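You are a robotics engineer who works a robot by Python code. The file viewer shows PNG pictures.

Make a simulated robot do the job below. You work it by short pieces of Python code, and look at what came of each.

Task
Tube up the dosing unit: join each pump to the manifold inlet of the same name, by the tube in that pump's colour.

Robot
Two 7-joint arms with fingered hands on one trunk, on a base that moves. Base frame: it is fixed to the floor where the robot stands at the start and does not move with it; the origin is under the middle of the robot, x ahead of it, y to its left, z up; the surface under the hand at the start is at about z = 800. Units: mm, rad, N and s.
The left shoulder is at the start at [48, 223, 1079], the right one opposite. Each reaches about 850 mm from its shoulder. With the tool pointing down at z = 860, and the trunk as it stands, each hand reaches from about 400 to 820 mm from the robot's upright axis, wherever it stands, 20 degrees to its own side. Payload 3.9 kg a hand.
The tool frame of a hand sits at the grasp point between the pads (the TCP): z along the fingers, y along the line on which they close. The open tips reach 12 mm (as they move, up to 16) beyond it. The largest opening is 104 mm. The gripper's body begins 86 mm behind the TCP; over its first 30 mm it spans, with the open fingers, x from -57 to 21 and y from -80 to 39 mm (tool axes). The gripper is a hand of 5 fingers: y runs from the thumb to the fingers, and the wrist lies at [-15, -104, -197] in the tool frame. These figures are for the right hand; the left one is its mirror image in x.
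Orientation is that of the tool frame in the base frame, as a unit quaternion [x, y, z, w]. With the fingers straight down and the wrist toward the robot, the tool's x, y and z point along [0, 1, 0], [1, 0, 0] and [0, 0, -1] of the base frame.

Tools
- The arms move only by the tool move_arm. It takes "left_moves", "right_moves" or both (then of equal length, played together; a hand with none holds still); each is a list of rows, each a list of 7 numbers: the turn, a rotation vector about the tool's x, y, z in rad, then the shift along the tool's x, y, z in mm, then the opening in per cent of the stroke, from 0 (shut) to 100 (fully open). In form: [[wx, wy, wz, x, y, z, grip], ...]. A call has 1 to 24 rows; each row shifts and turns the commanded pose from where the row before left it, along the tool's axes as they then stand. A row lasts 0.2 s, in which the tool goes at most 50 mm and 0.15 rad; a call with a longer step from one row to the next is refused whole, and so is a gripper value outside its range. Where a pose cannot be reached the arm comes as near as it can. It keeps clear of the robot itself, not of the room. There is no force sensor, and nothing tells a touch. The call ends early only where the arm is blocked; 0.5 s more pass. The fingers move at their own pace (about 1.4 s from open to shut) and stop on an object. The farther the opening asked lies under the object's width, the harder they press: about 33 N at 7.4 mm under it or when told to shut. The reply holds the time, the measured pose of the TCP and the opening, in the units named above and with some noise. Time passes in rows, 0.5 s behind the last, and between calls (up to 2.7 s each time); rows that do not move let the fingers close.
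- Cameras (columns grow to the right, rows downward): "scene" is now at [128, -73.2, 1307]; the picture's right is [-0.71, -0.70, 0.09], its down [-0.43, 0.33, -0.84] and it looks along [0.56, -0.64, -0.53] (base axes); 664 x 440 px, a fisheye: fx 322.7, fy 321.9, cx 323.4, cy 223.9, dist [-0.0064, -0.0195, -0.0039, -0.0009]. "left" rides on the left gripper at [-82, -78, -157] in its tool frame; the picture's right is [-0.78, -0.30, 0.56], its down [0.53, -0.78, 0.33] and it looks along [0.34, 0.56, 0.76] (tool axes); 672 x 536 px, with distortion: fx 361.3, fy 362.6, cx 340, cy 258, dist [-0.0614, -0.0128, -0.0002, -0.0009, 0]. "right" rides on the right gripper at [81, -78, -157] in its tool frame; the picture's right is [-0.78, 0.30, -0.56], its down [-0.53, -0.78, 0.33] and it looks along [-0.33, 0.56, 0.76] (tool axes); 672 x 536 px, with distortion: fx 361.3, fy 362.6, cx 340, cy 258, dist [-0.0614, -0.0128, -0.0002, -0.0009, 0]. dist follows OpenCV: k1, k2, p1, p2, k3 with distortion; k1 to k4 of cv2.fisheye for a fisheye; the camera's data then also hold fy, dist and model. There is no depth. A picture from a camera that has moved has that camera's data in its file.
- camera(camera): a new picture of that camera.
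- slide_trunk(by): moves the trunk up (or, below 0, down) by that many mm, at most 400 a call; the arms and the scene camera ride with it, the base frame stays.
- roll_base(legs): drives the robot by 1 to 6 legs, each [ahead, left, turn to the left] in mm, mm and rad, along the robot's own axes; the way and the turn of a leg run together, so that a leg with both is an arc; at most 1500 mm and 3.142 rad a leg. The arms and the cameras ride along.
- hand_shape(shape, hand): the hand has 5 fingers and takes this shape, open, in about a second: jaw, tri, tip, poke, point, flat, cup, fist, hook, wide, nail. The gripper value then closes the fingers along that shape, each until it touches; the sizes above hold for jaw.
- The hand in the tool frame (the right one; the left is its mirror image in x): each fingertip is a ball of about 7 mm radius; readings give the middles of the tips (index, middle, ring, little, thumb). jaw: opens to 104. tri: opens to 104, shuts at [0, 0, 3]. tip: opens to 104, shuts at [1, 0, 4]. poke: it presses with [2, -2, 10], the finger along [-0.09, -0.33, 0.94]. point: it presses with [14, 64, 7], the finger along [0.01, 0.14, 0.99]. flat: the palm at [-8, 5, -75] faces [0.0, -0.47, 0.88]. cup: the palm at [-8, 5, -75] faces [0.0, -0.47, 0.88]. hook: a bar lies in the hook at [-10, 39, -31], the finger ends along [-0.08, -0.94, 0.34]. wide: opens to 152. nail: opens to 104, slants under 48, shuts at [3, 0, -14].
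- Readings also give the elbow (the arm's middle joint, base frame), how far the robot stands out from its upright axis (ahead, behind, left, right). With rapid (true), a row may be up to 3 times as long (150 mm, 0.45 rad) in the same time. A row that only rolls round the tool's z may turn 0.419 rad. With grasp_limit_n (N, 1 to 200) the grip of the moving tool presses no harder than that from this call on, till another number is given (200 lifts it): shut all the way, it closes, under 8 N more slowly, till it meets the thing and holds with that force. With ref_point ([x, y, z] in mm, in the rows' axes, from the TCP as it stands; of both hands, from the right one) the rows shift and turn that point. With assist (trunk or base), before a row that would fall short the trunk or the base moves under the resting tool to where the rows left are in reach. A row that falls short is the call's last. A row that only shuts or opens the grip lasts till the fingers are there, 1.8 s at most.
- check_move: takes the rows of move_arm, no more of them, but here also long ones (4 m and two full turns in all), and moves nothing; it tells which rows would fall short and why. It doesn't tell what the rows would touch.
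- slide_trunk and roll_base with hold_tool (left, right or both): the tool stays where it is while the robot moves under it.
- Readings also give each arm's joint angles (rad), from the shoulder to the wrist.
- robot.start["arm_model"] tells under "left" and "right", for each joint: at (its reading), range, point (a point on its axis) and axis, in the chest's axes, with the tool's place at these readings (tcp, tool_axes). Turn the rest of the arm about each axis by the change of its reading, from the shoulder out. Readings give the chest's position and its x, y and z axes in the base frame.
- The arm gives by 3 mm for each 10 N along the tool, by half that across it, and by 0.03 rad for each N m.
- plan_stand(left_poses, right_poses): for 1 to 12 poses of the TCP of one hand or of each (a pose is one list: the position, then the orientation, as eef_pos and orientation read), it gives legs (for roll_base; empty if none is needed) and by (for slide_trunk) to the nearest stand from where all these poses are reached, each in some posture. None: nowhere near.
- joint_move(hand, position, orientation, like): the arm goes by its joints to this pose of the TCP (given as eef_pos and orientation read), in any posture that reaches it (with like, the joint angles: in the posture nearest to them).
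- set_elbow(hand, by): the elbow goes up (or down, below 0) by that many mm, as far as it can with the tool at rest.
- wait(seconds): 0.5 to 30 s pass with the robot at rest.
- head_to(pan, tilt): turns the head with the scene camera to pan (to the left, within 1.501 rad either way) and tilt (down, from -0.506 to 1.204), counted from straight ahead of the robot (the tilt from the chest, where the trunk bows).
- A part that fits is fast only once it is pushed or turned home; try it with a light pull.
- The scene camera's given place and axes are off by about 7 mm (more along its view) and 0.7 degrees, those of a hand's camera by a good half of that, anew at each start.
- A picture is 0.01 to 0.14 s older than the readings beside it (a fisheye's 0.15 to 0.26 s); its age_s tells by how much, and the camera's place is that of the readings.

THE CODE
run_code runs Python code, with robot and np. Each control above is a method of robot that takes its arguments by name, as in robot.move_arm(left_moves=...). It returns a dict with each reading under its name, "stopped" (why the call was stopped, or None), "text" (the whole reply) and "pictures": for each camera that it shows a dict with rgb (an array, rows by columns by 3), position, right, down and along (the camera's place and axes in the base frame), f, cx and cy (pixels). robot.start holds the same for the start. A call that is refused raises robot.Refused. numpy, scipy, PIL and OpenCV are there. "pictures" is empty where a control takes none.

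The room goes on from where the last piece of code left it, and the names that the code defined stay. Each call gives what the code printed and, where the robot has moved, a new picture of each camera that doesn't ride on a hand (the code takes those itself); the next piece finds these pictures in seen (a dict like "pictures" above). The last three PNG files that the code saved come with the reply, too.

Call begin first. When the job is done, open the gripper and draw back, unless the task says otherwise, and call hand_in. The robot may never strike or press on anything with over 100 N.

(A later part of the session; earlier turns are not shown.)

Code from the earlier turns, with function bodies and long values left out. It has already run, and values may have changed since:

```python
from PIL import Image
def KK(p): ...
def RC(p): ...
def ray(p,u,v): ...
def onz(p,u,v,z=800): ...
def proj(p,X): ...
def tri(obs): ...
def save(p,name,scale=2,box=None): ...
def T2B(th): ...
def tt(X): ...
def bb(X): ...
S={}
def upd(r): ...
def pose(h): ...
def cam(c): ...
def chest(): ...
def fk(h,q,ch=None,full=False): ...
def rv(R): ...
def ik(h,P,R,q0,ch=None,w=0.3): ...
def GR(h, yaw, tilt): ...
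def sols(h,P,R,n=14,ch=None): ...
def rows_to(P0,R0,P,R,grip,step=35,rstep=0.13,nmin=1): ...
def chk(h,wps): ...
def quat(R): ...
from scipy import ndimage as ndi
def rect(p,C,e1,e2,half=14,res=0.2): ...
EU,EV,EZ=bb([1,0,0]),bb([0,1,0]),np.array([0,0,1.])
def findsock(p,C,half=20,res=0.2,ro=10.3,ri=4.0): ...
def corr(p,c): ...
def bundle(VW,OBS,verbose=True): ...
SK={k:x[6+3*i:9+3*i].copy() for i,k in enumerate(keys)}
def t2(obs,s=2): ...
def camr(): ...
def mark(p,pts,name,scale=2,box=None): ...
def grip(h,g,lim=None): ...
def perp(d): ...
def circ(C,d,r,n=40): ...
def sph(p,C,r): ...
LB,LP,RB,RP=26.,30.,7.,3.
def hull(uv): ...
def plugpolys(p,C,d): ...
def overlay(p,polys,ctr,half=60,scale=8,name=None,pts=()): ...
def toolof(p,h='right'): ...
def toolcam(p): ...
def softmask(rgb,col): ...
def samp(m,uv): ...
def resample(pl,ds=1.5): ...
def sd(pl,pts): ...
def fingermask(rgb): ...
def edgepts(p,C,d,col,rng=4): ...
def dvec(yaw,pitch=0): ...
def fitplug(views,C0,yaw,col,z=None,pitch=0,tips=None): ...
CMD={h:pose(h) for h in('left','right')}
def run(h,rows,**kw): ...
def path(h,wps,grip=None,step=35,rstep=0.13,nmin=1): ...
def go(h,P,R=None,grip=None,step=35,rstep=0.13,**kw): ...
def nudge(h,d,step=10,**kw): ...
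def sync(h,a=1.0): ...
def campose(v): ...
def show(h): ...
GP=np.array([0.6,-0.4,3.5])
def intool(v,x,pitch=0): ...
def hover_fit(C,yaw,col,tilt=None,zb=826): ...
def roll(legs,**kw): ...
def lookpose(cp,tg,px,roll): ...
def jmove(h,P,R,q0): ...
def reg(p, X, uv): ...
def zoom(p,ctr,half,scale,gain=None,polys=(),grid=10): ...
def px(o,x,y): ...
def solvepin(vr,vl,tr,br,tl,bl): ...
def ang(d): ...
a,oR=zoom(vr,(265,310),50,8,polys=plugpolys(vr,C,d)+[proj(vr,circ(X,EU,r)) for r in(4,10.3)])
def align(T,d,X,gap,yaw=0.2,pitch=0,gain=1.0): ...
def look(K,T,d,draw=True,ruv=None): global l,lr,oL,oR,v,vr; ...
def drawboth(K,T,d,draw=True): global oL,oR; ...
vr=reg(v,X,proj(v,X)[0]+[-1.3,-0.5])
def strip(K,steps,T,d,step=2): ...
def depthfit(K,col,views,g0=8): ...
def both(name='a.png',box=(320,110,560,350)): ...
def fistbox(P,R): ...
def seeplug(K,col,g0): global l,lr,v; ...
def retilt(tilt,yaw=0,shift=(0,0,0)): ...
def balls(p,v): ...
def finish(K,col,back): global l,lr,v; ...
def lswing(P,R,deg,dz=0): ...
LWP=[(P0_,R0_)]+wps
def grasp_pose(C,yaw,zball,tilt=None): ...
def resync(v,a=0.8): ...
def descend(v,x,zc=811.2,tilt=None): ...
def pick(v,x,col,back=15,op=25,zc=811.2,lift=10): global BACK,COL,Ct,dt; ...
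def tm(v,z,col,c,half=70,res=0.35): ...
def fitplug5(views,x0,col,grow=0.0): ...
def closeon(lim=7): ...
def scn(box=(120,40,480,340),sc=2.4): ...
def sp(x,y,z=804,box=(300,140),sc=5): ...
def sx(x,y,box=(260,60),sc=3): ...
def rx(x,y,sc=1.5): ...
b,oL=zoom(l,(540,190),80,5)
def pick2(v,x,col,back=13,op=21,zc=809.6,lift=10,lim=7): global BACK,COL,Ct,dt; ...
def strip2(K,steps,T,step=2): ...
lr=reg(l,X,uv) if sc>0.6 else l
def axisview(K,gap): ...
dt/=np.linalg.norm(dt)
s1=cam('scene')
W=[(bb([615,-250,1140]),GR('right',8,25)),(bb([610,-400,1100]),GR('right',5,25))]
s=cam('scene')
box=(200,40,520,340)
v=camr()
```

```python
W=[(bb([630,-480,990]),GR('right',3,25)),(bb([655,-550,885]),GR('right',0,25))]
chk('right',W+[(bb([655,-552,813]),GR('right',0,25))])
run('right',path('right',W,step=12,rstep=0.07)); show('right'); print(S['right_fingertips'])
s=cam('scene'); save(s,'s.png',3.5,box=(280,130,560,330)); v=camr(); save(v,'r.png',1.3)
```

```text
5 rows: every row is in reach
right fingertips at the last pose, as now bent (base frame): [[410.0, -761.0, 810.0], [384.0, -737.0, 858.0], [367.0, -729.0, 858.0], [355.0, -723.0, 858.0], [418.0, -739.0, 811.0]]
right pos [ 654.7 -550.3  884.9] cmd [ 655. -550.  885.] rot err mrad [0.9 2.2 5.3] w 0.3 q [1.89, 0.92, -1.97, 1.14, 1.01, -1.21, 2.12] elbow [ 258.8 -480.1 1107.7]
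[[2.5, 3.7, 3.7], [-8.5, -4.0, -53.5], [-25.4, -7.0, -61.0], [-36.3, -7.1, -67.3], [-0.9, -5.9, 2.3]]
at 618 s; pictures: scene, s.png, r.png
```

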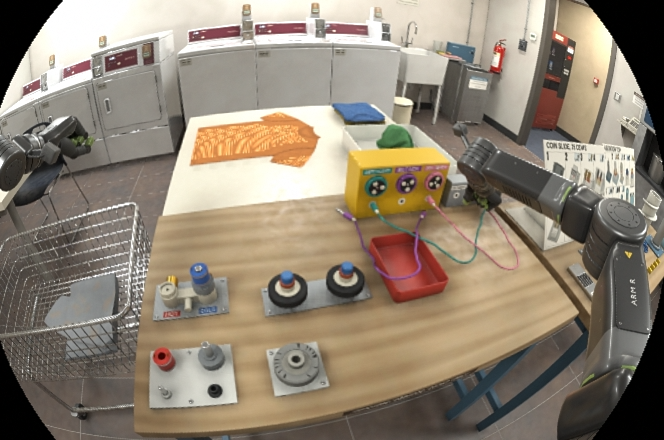

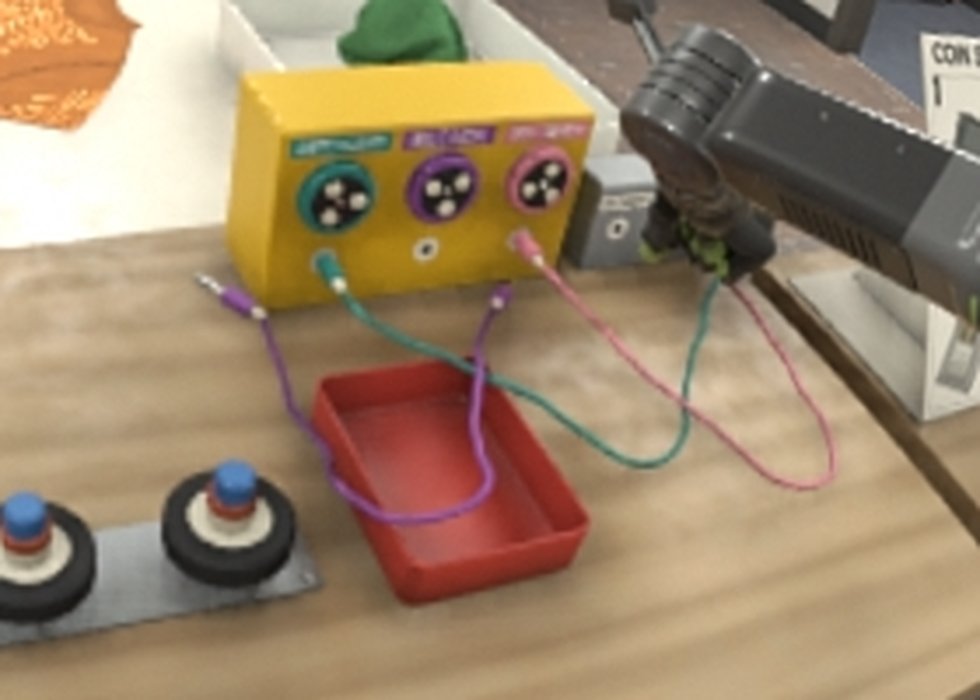

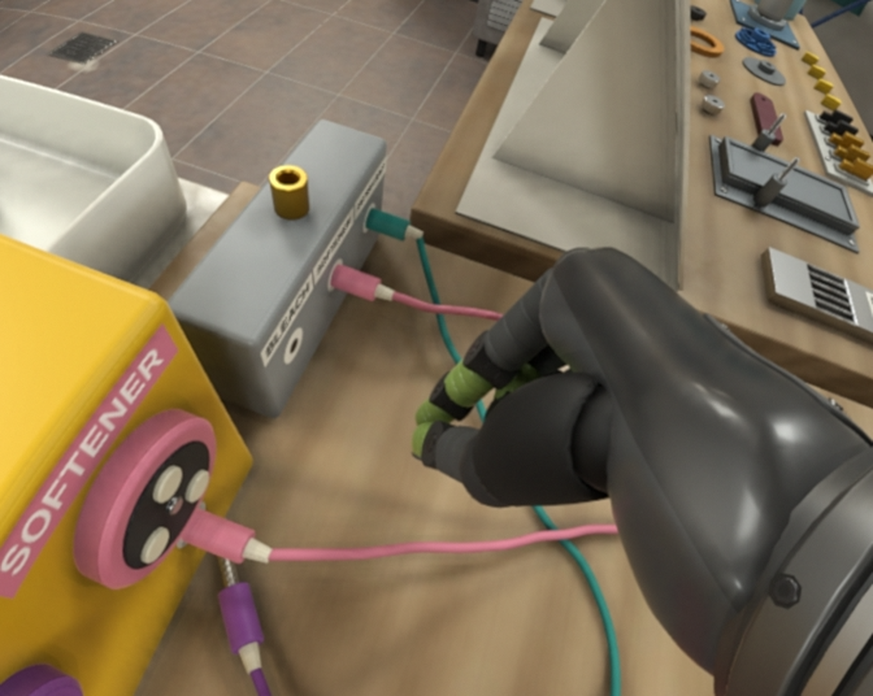

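```python
grip('right',25)
go('right',bb([620,-520,930]),GR('right',0,25),step=15)
go('right',bb([600,-430,925]),GR('right',0,25),step=20); v1=camr()
go('right',bb([610,-290,930]),GR('right',15,25),step=20); v2=camr()
Image.fromarray(np.hstack([rect(v1,bb([660,-430,808]),-EV,-EU,110,0.275)[0],rect(v2,bb([680,-270,808]),-EV,-EU,110,0.275)[0]])).save('a.png')
```

```text
width 26.1 [[0.4, 20.2, 4.3], [-9.8, -3.7, -47.1], [-24.7, -6.7, -56.5], [-36.3, -7.5, -62.6], [0.2, -20.6, 3.2]]
at 624 s; pictures: scene, a.png
```

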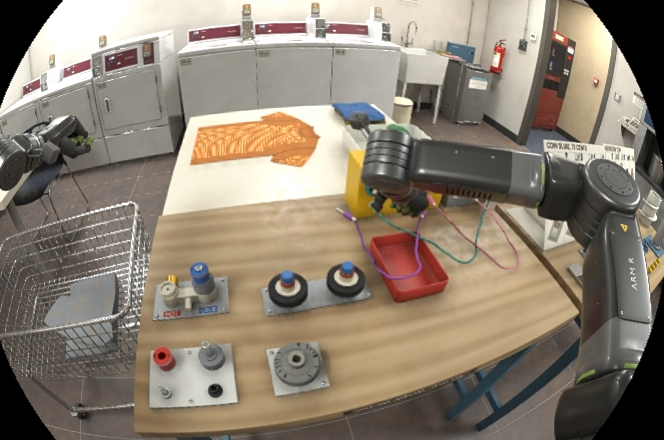

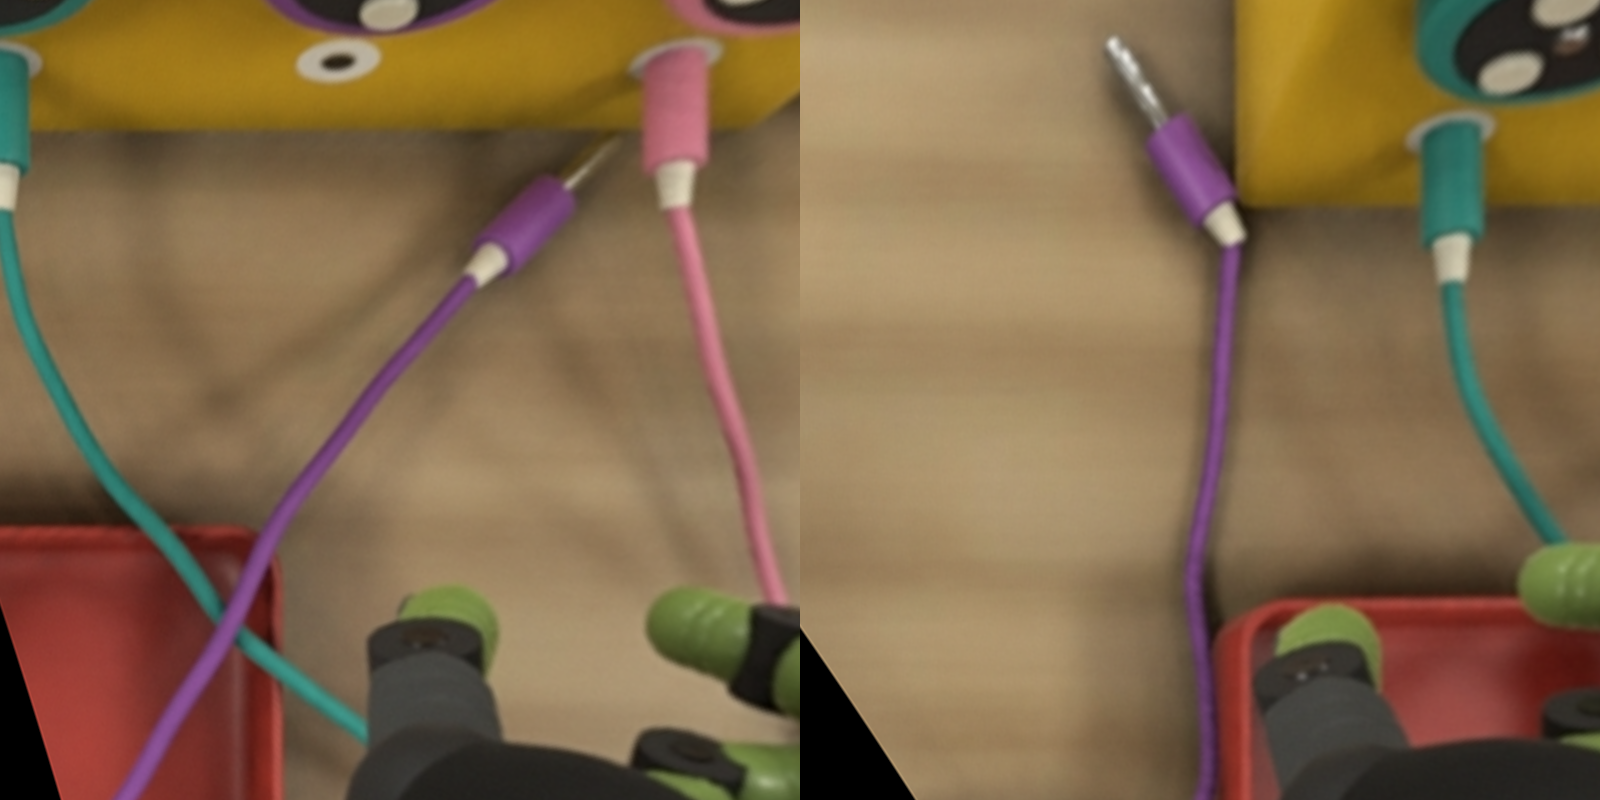

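```python
go('right',bb([610,-370,925]),GR('right',-5,25),step=20); v3=camr()
def purp(p):
    a=p['rgb'].astype(np.float32); return (np.minimum(a[...,0],a[...,2])-a[...,1])/(a.sum(-1)/3+20)*(a[...,2]>0.85*a[...,0])
def tubez(p,uv,others,zs=np.arange(800,875,0.5),f=purp):
    out=[]
    Pz=np.array([onz(p,*uv,z) for z in zs])
    for o in others:
        q=proj(o,Pz); m=ndi.map_coordinates(ndi.gaussian_filter(f(o),1),[q[:,1],q[:,0]],order=1)
        w=np.clip(m-0.5*m.max(),0,None); out.append((tt(Pz.T@w/w.sum()).round(1).tolist(),round(float(m.max()),2)))
    return out
def rp(p,x,y,C,res,half=400): return proj(p,bb([C[0]-(y-half)*res,C[1]-(x-half)*res,C[2]]))[0]
for xy in [(468,285),(400,367),(350,430),(290,510)]:
    print(xy,tubez(v1,rp(v1,*xy,[660,-430,808],0.275),[v3]))
for xy in [(432,262),(425,350),(412,470),(395,570),(405,700)]:
    print('L',xy,tubez(v2,rp(v2,*xy,[680,-270,808],0.275),[v3,v1]))
save(v3,'r.png',1.5)
```

```text
(468, 285) [([686.9, -443.6, 823.9], 0.34)]
(400, 367) [([665.0, -425.2, 826.8], 0.36)]
(350, 430) [([647.3, -410.4, 836.1], 0.38)]
(290, 510) [([626.8, -394.3, 843.1], 0.38)]
L (432, 262) [([718.7, -279.2, 806.1], 0.4), ([717.5, -278.6, 809.1], 0.4)]
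code161:9: RuntimeWarning: invalid value encountered in divide
  w=np.clip(m-0.5*m.max(),0,None); out.append((tt(Pz.T@w/w.sum()).round(1).tolist(),round(float(m.max()),2)))
L (425, 350) [([694.7, -277.4, 805.2], 0.4), ([nan, nan, nan], 0.0)]
L (412, 470) [([661.5, -273.9, 804.8], 0.4), ([nan, nan, nan], 0.0)]
L (395, 570) [([633.5, -269.0, 806.0], 0.41), ([nan, nan, nan], 0.0)]
L (405, 700) [([597.4, -270.0, 815.5], 0.37), ([nan, nan, nan], 0.0)]
at 625 s; pictures: scene, r.png
```

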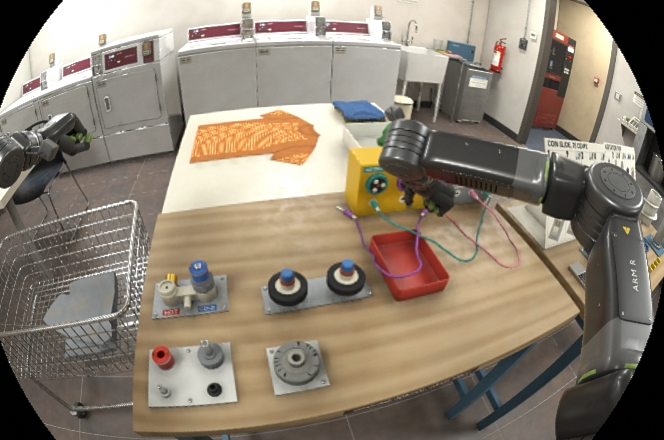

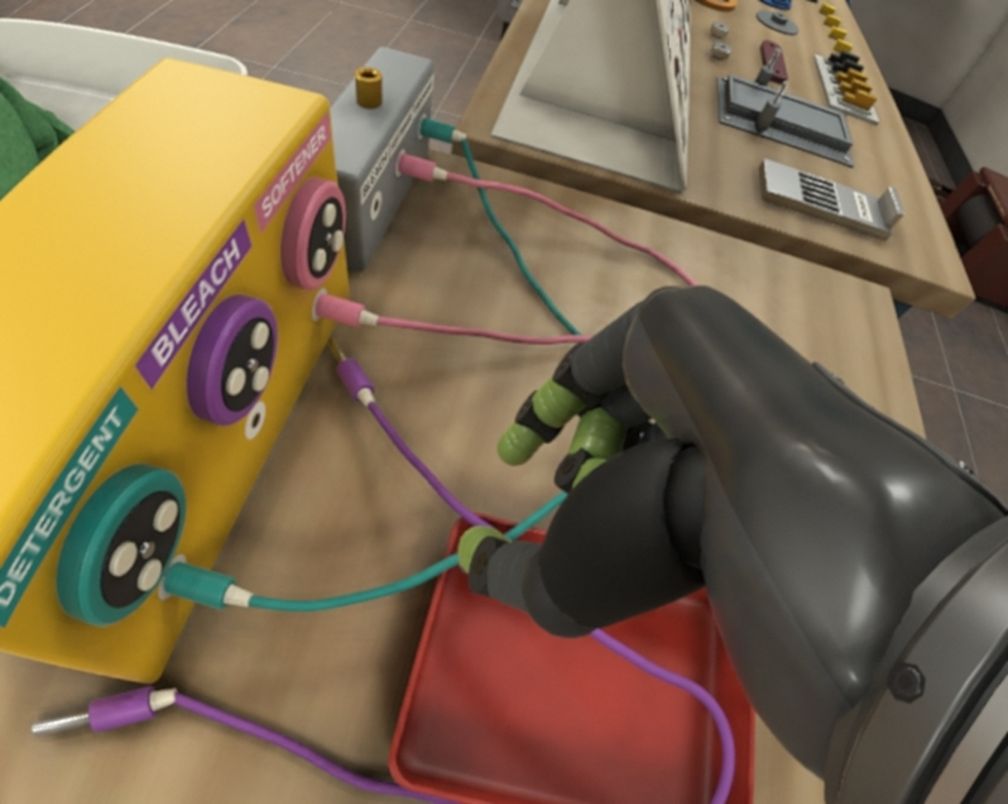

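```python
grip('right',18)
R=GR('right',-33,10); G=bb([660,-421,829.5]); P=G-R@GP
chk('right',[(P+[0,0,40],R),(P,R)])
go('right',P+bb([-10,0,45]),R,step=15); go('right',P+[0,0,18],R,step=8); va=camr(); resync(va)
print(tubez(va,proj(va,bb([660,-421,830]))[0],[v1,v3]))
go('right',P,R,step=5); show('right')
vb=camr(); print(tt(campose(vb)[0]),tt(P))
Image.fromarray(np.hstack([zoom(v,(290,300),120,3,grid=50,polys=[proj(v,bb(np.array([[687,-443.6,823],[665,-425.2,828],[647.3,-410.4,835],[665,-425.2,828]])))])[0] for v in (va,vb)])).save('a.png')
```

```text
width 20.5 [[-0.6, 14.1, 2.8], [-9.8, -3.7, -47.1], [-24.7, -6.7, -56.5], [-36.3, -7.5, -62.6], [0.0, -16.1, 1.6]]
3 rows: every row is in reach
right fingertips at the last pose, as now bent (base frame): [[451.0, -640.0, 830.0], [455.0, -615.0, 878.0], [447.0, -599.0, 884.0], [441.0, -589.0, 888.0], [475.0, -622.0, 831.0]]
resync [ 0.6 -0.7  0.8] [-0.2 -1.3  1.5]
[([661.3, -420.5, 833.1], 0.4), ([660.6, -420.8, 831.4], 0.36)]
right pos [ 659.7 -421.6  832.3] cmd [ 658.8 -420.7  832.8] rot err mrad [-0.2  1.1  1.1] w 18.5 q [1.66, 0.2, -1.98, 0.17, 1.35, -1.66, 2.17] elbow [ 370.  -277.4 1050.1]
[ 658.4 -422.4  832.2] [ 658.8 -420.7  832.8]
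at 631 s; pictures: scene, a.png
```

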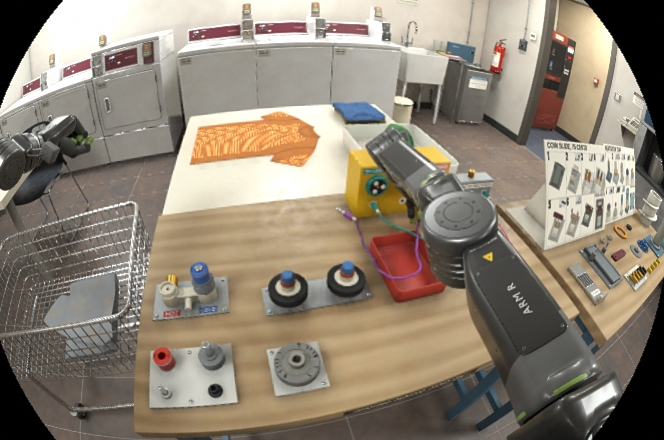

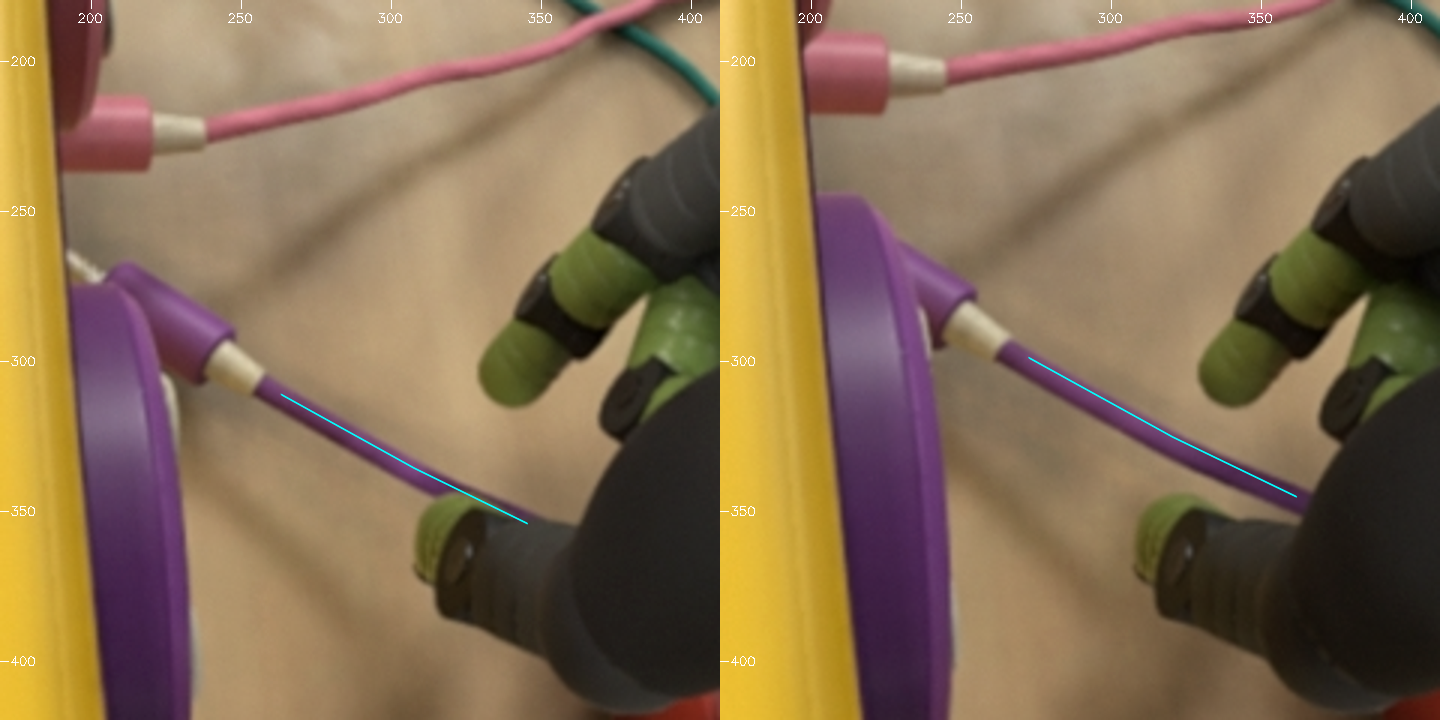

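```python
closeon(7)
go('right',bb([638,-421,843]),GR('right',-25,10),step=5,rstep=0.05); va=camr()
go('right',bb([613,-425,858]),GR('right',-8,10),step=5,rstep=0.05); vb=camr(); print(S['right_fingertips']); show('right')
Image.fromarray(np.hstack([zoom(v,(270,290),130,3,grid=50)[0] for v in (va,vb)])).save('a.png')
```

```text
width 0.1 [[2.9, 4.4, 3.7], [-8.6, -4.4, -50.0], [-24.6, -7.7, -58.4], [-35.6, -8.4, -64.3], [-0.1, -9.0, 4.5]]
0.1 [[4.0, 5.7, 4.7], [-9.5, -2.3, -57.5], [-25.6, -5.0, -65.9], [-37.5, -5.5, -70.0], [1.6, -7.5, 4.8]]
[[4.0, 5.7, 4.7], [-9.5, -2.3, -57.5], [-26.2, -5.2, -66.3], [-37.5, -5.5, -70.0], [1.6, -7.5, 4.8]]
right pos [ 612.1 -425.6  857.9] cmd [ 613. -425.  858.] rot err mrad [-4.7 -1.6  1.3] w 0.1 q [1.9, 0.71, -2.0, 1.24, 1.2, -1.61, 2.3] elbow [ 304.9 -431.3 1118.1]
at 638 s; pictures: scene, a.png
```

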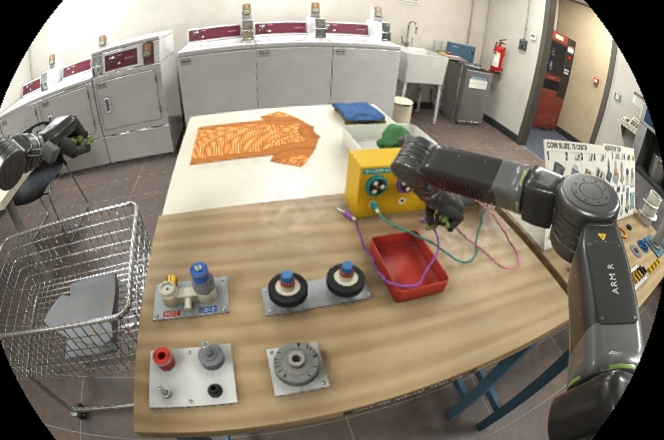

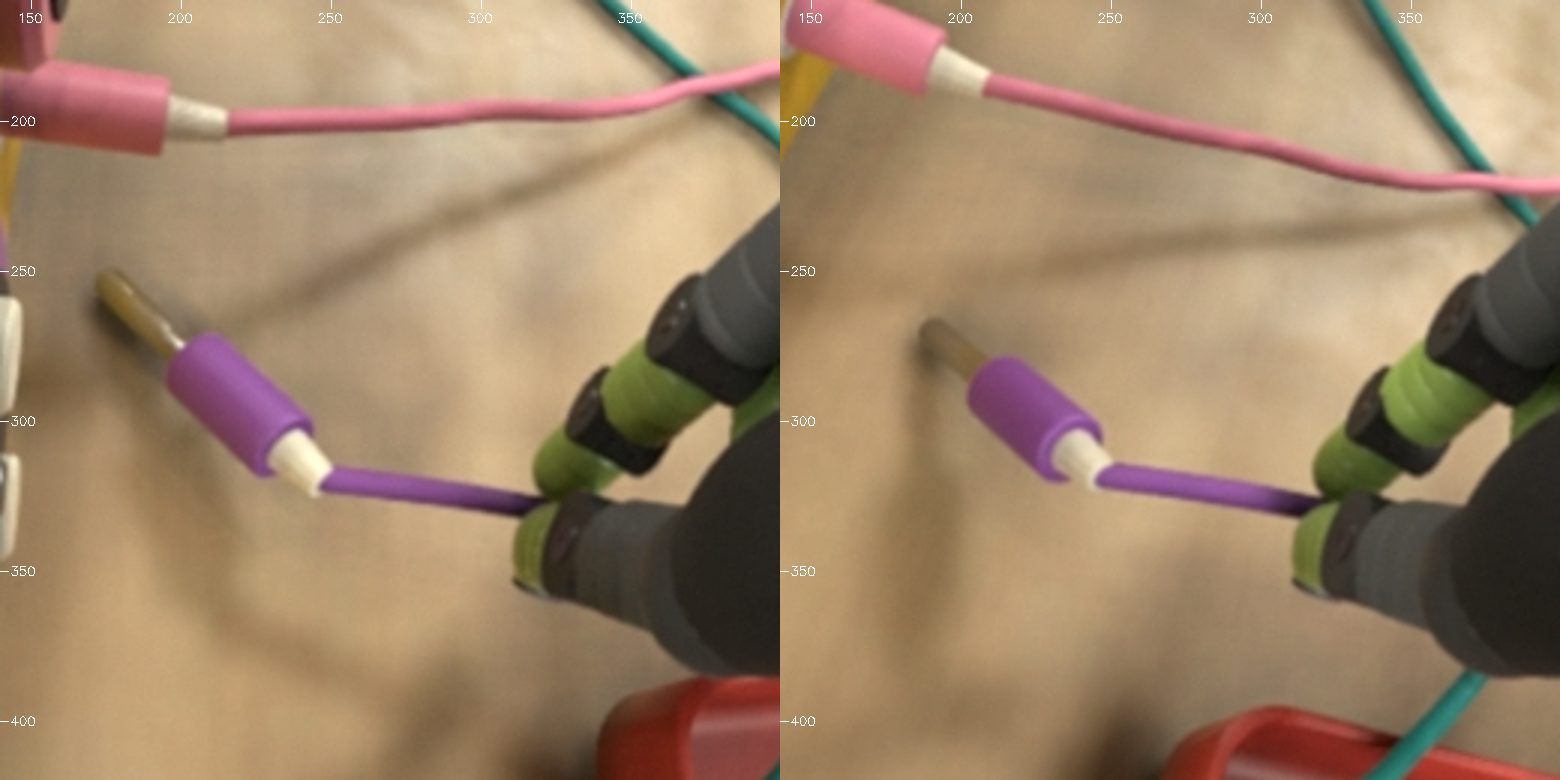

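```python
W=[(bb([608,-428,925]),GR('right',-5,10)),(bb([615,-555,925]),GR('right',0,12)),(bb([650,-560,895]),GR('right',3,15))]
chk('right',W)
run('right',path('right',W,step=9,rstep=0.05)); upd(robot.wait(seconds=0.5)); show('right'); print(S['right_fingertips'])
v=camr(); s=cam('scene')
Image.fromarray(np.hstack([zoom(v,(270,300),130,3,grid=50)[0],zoom(s,(440,230),97,4,grid=50)[0][[*range(776),775,775,775,775]]])).save('a.png')
```

```text
4 rows: every row is in reach
right fingertips at the last pose, as now bent (base frame): [[406.0, -764.0, 890.0], [381.0, -748.0, 948.0], [364.0, -739.0, 951.0], [353.0, -735.0, 952.0], [408.0, -750.0, 890.0]]
right pos [ 649.5 -559.   894.3] cmd [ 650. -560.  895.] rot err mrad [-0.7  2.2  2.3] w 0.1 q [1.88, 0.85, -1.92, 0.97, 1.1, -1.3, 1.83] elbow [ 272.9 -462.  1112.6]
[[4.0, 5.7, 4.7], [-9.5, -2.3, -57.5], [-26.2, -5.2, -66.3], [-37.5, -5.5, -70.0], [0.7, -9.1, 5.1]]
at 646 s; pictures: scene, a.png
```

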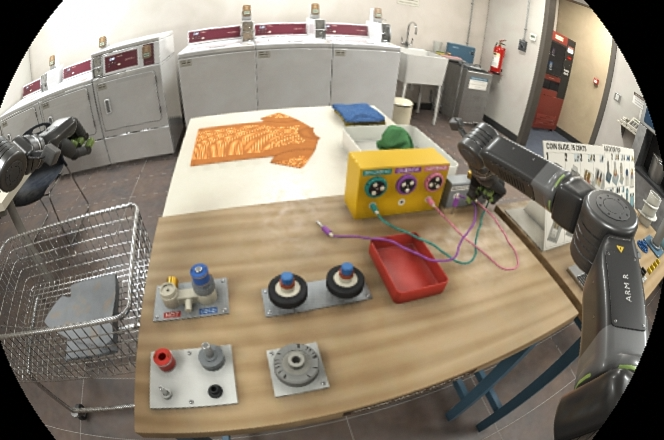

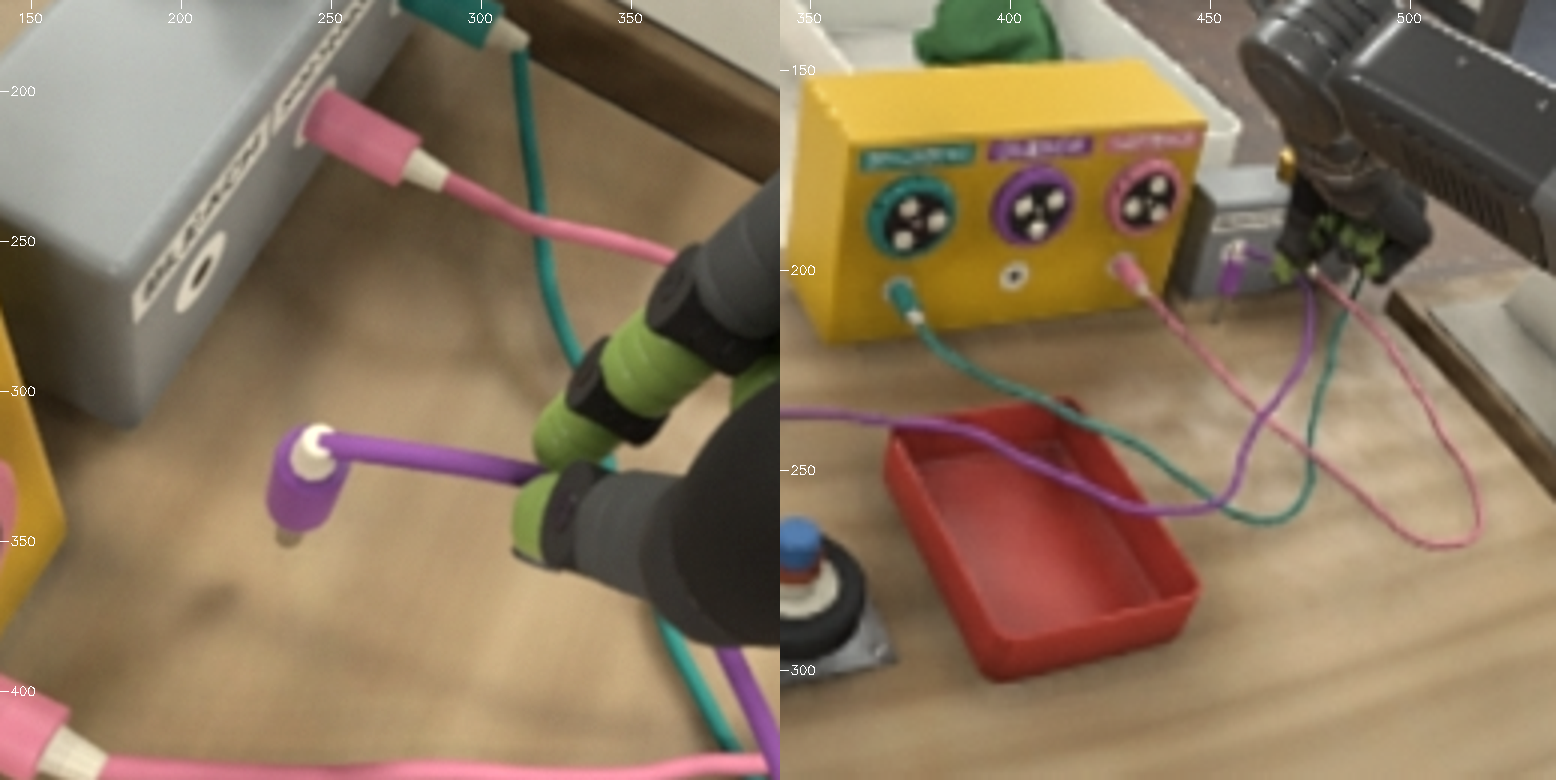

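```python
W=[(bb([652,-560,872]),GR('right',3,15)),(bb([630,-562,862]),GR('right',3,15)),(bb([606,-564,842]),GR('right',3,15)),(bb([592,-565,822]),GR('right',3,15))]
run('right',path('right',W,step=5,rstep=0.05)); va=camr()
grip('right',25); nudge('right',[0,0,40],step=7)
go('right',bb([620,-560,875]),GR('right',5,25),step=10)
v=camr()
Image.fromarray(np.hstack([rect(p,bb([630,-560,808]),-EV,-EU,100,0.25)[0] for p in (va,v)])).save('a.png')
```

```text
width 28.1 [[-0.1, 21.2, 4.3], [-9.3, -4.3, -48.3], [-25.5, -7.7, -55.2], [-36.2, -8.1, -61.9], [0.5, -21.8, 2.8]]
at 655 s; pictures: scene, a.png
```

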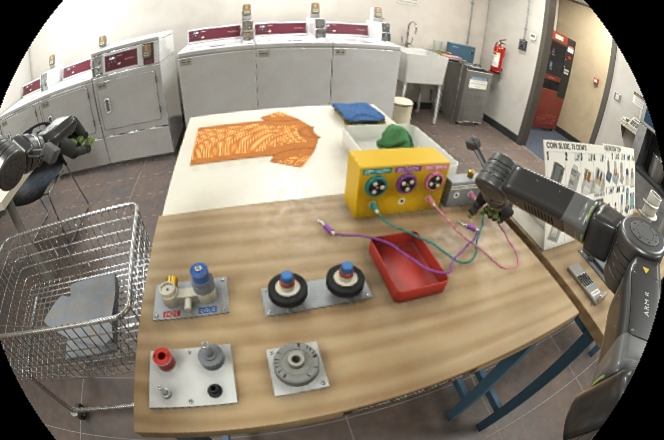

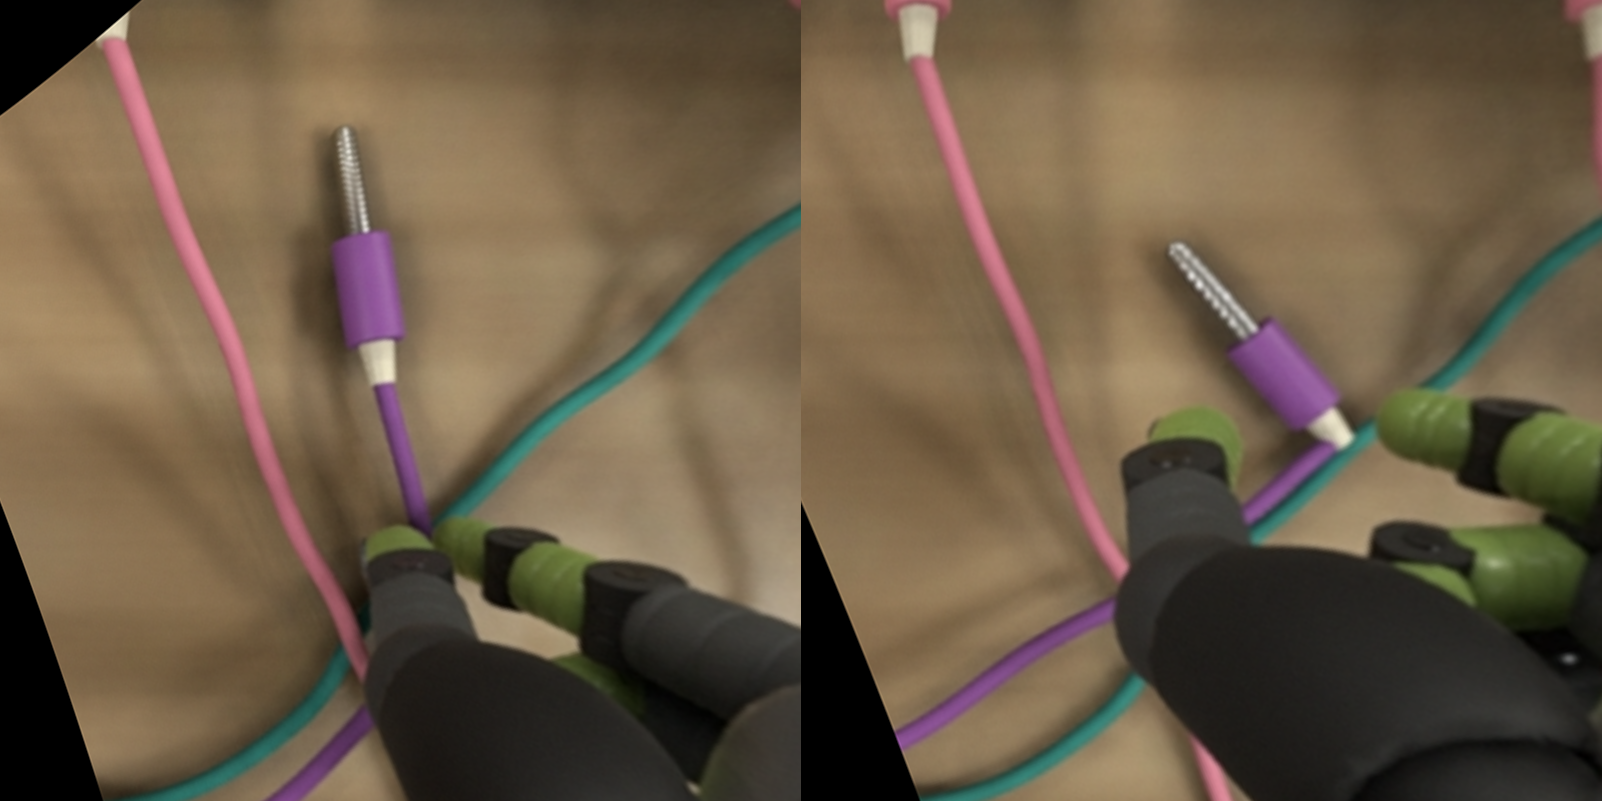

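```python
go('right',bb([620,-565,895]),GR('right',25,25),step=12)
roll([[3,-156,-0.005]],hold_tool='right'); show('right'); show('left')
CMD['right']=(pose('right')[0],CMD['right'][1])
BACK=13
v,x=hover_fit([646,-572],40,'purple',zb=835)
Image.fromarray(zoom(v,(300,330),110,4,polys=plugpolys(v,bb(x[:3]),dvec(x[3])),grid=50)[0]).save('a.png')
```

```text
base [   3.7 -163.1    0. ] -0.375
right pos [ 619.4 -562.9  894.2] cmd [ 620. -565.  895.] rot err mrad [ 3.5 -2.6  1.6] w 27.8 q [1.99, 1.03, -1.99, 1.66, 0.94, -1.19, 2.09] elbow [ 223.3 -657.  1120.1]
left pos [ 729.2  143.8 1072.7] cmd [ 729.1  144.1 1075.3] rot err mrad [-0.8 -4.9  1.1] w 0.2 q [2.27, 0.88, -2.16, 1.37, -1.71, 0.27, -2.63] elbow [ 250.7  300.9 1185.3]
fit [ 644.2 -572.2  808.    40.8] n [46] rms 0.32 mean 0.18
at 661 s; pictures: scene, a.png
```

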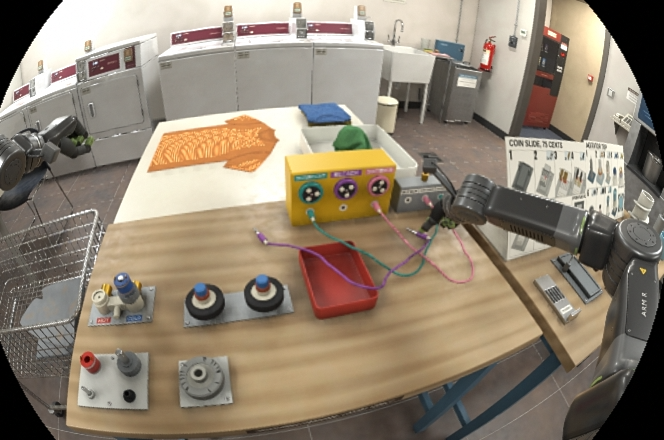

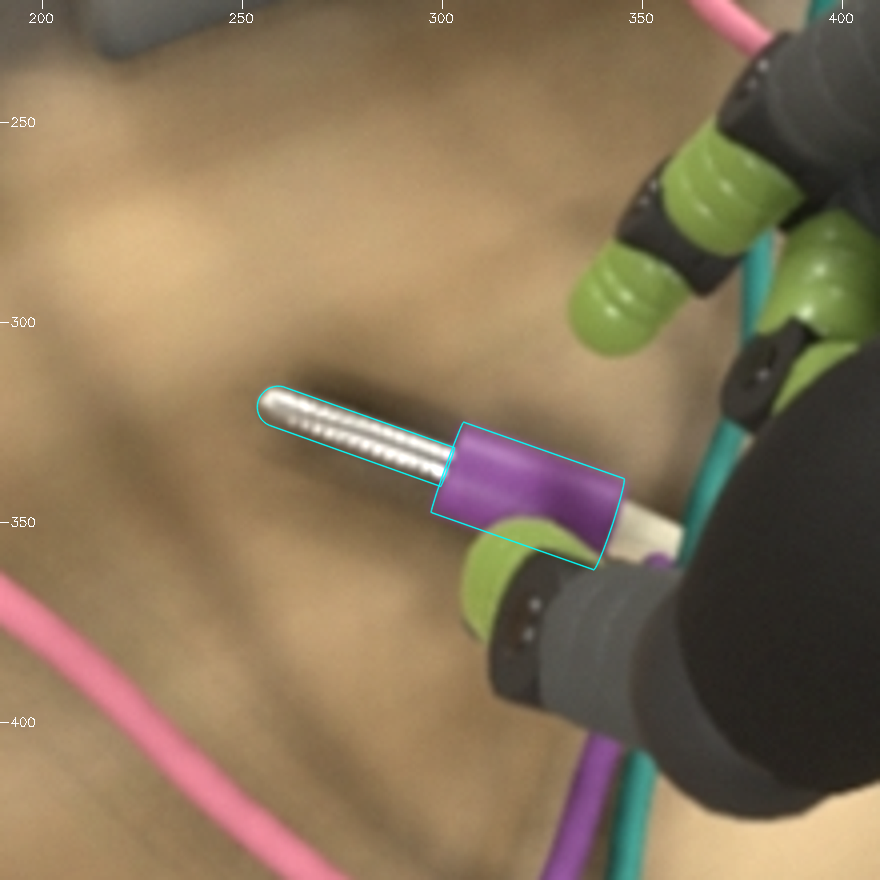

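```python
sh=bb([0,92,0]); W=[(p+sh,r) for p,r in LWP[2::-1]]
print(fistbox(*W[-1])); chk('left',W)
run('left',path('left',W,step=30,rstep=0.12)); show('left')
v,x=hover_fit(x[:2],x[3],'purple',zb=830)
pick2(v,x,'purple',zc=810.5,op=22)
```

```text
(array([ 550.9, -351.9,  903.9]), array([ 705.9, -185.8, 1055.6]))
5 rows: every row is in reach
left fingertips at the last pose, as now bent (base frame): [[469.0, -488.0, 967.0], [484.0, -482.0, 967.0], [498.0, -475.0, 970.0], [508.0, -468.0, 974.0], [466.0, -531.0, 950.0]]
left pos [ 641.2 -314.   923.4] cmd [ 644.4 -313.7  925.3] rot err mrad [-1.9 -4.1  4.3] w 0.2 q [1.69, 0.22, -1.74, 1.3, -2.34, 0.2, -2.34] elbow [ 376.7  112.8 1075.3]
fit [ 644.9 -572.4  808.    40.9] n [50] rms 0.45 mean 0.27
width 19.7 [[0.3, 18.1, 4.8], [-7.6, -4.5, -46.2], [-25.5, -7.7, -55.2], [-36.2, -8.1, -61.9], [0.4, -18.7, 2.6]]
resync [-1.  -1.4 -0.3] [ 1.1 -3.1  5.3]
fit [ 644.3 -570.3  808.    41.7] n [36] rms 0.36 mean 0.19
resync [-1.1 -0.3 -1.2] [ 0.2  0.2 -7.1]
trim [1.3 0.9 0. ]
fit [ 644.4 -571.8  808.    41.3] n [33] rms 0.36 mean 0.16
in tool (array([12. , -1.1, 10.7]), array([ 0.9, -0. ,  0.4])) cam tcp [ 633.5 -582.7  812.6]
right pos [ 634.3 -583.1  812.3] cmd [ 634.6 -581.8  810.5] rot err mrad [ 0.7  3.4 -2.9] w 19.8 q [1.78, 1.06, -2.0, 1.5, 0.89, -0.77, 1.85] elbow [ 223.3 -665.1 1088.5]
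[[0.2, 18.3, 4.8], [-9.1, -4.1, -47.0], [-25.5, -7.7, -55.2], [-36.2, -8.1, -61.9], [0.4, -18.7, 2.6]]
width 6.9 [[1.0, 10.2, 3.7], [-8.2, -4.3, -52.2], [-25.1, -6.8, -59.4], [-35.8, -7.1, -65.2], [1.1, -14.2, 2.5]]
6.9 [[1.0, 10.2, 3.7], [-8.6, -2.0, -60.0], [-25.1, -5.2, -65.0], [-37.4, -4.7, -70.9], [1.1, -14.2, 2.5]]
[ 1.  10.2  3.7] [ -0.3 -13.7   4.3] dist 23.9 5.4
at 673 s; pictures: scene, a.png
```

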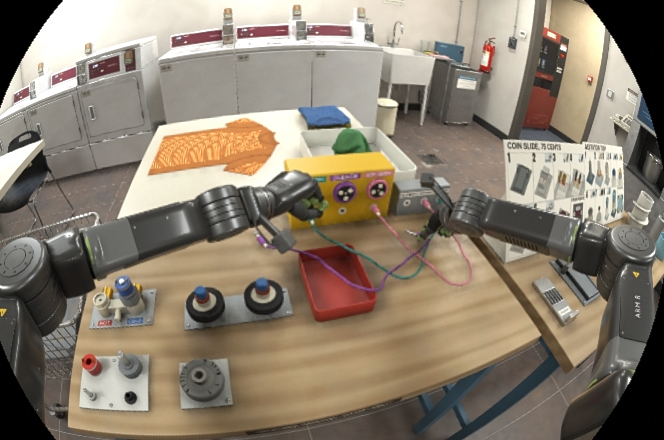

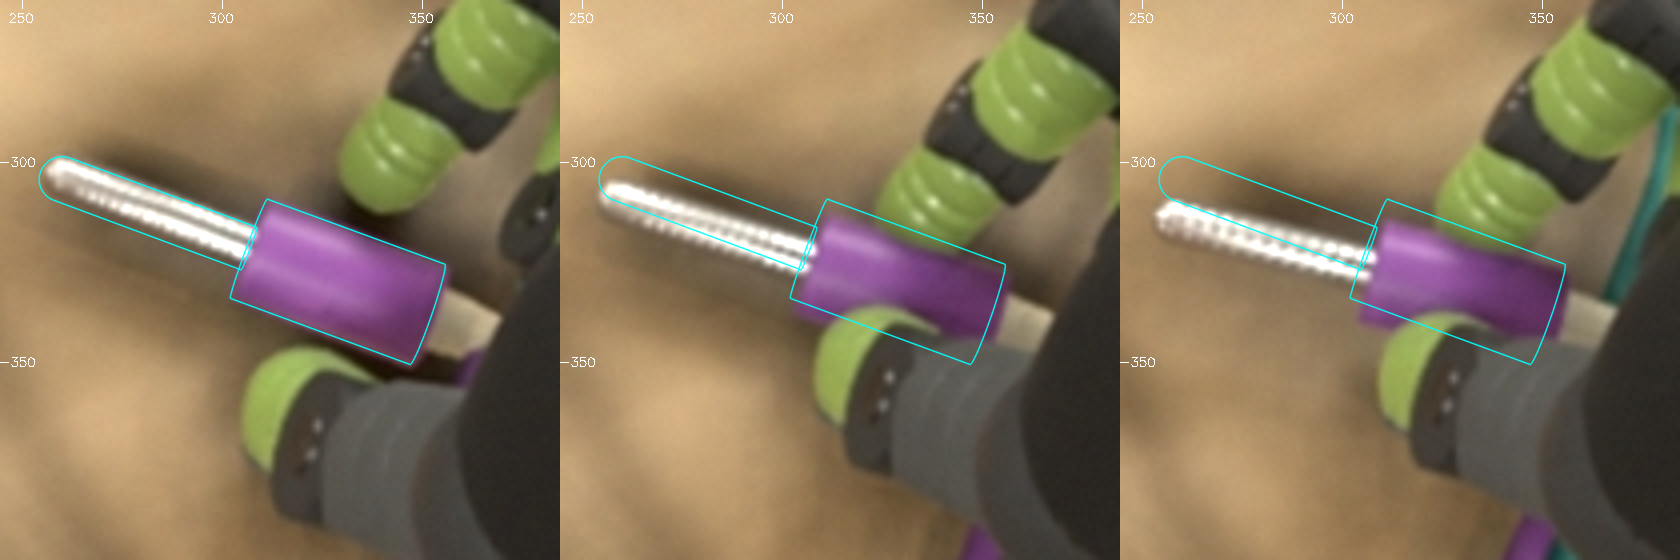

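```python
K='m1'; X=bb(SK[K])
Ct=np.array([11.8,-2.5,10.5]); dt=np.array([0.906,-0.09,0.423]); dt/=np.linalg.norm(dt)
W=[(bb([636,-583,843]),GR('right',30,25)),(bb([650,-584,848]),GR('right',0,25)),(bb([676,SK[K][1]-1,846.5]),GR('right',-2,25))]
run('right',path('right',W,step=7,rstep=0.07))
print(S['right_fingertips']); show('right')
v=camr(); Pc,Rc=campose(v); d=Rc@dt; T=Pc+Rc@Ct+(LP-RP)*d; print(tt(T)-SK[K],ang(d))
look(K,T,d)
```

```text
[[1.0, 10.2, 3.7], [-7.9, -2.6, -54.1], [-25.2, -6.9, -61.2], [-36.2, -7.2, -66.8], [0.5, -14.4, 3.4]]
right pos [ 675.6 -584.2  846.6] cmd [ 676.  -584.8  846.5] rot err mrad [ 4.1 -1.   4.4] w 8.6 q [1.76, 0.7, -1.91, 1.18, 0.96, -1.36, 2.38] elbow [ 307.  -584.7 1096.1]
[-16.9   2.    2. ] (np.float64(3.032746767769963), np.float64(-0.04561475309820808))
left sock [-3.5  0.9] 0.97; right sock [-3.4 -1.2] 0.74
(218, 260, 8) (424, 152, 10)
at 677 s; pictures: scene, a.png
```

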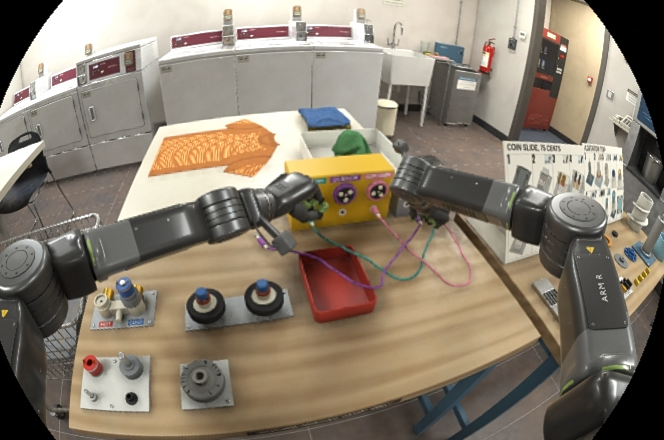

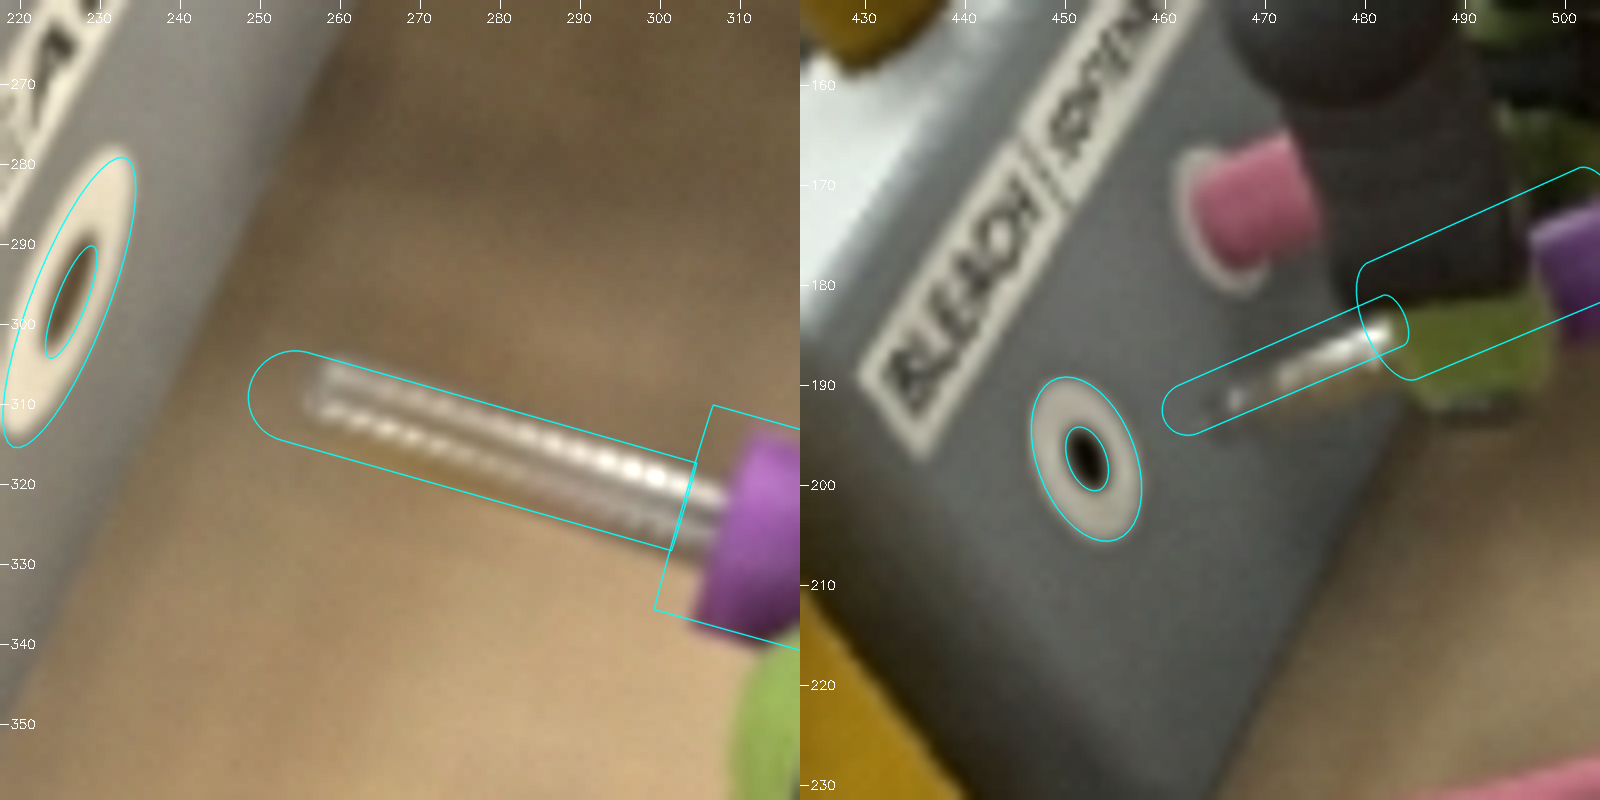

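```python
T,d,e=solvepin(vr,lr,px(oR,345,402),px(oR,718,528),px(oL,428,412),px(oL,600,343)); print(tt(T)-SK[K],ang(d),e)
T,d=align(T,d,X,8,gain=0.7); upd(robot.wait(seconds=0.5)); look(K,T,d); print(tt(campose(v)[0]),tt(CMD['right'][0]))
```

```text
[-19.6  -0.   -1.2] (np.float64(-0.002596740443058587), np.float64(-0.0867390894176096)) [0.034329614490012206, 0.034329614490090275]
left sock [-3.6  0.7] 0.93; right sock [-0.2 -0.1] 0.94
(218, 260, 8) (424, 152, 10)
[ 687.1 -586.   847.3] [ 687.6 -584.9  847.7]
at 678 s; pictures: scene, a.png
```

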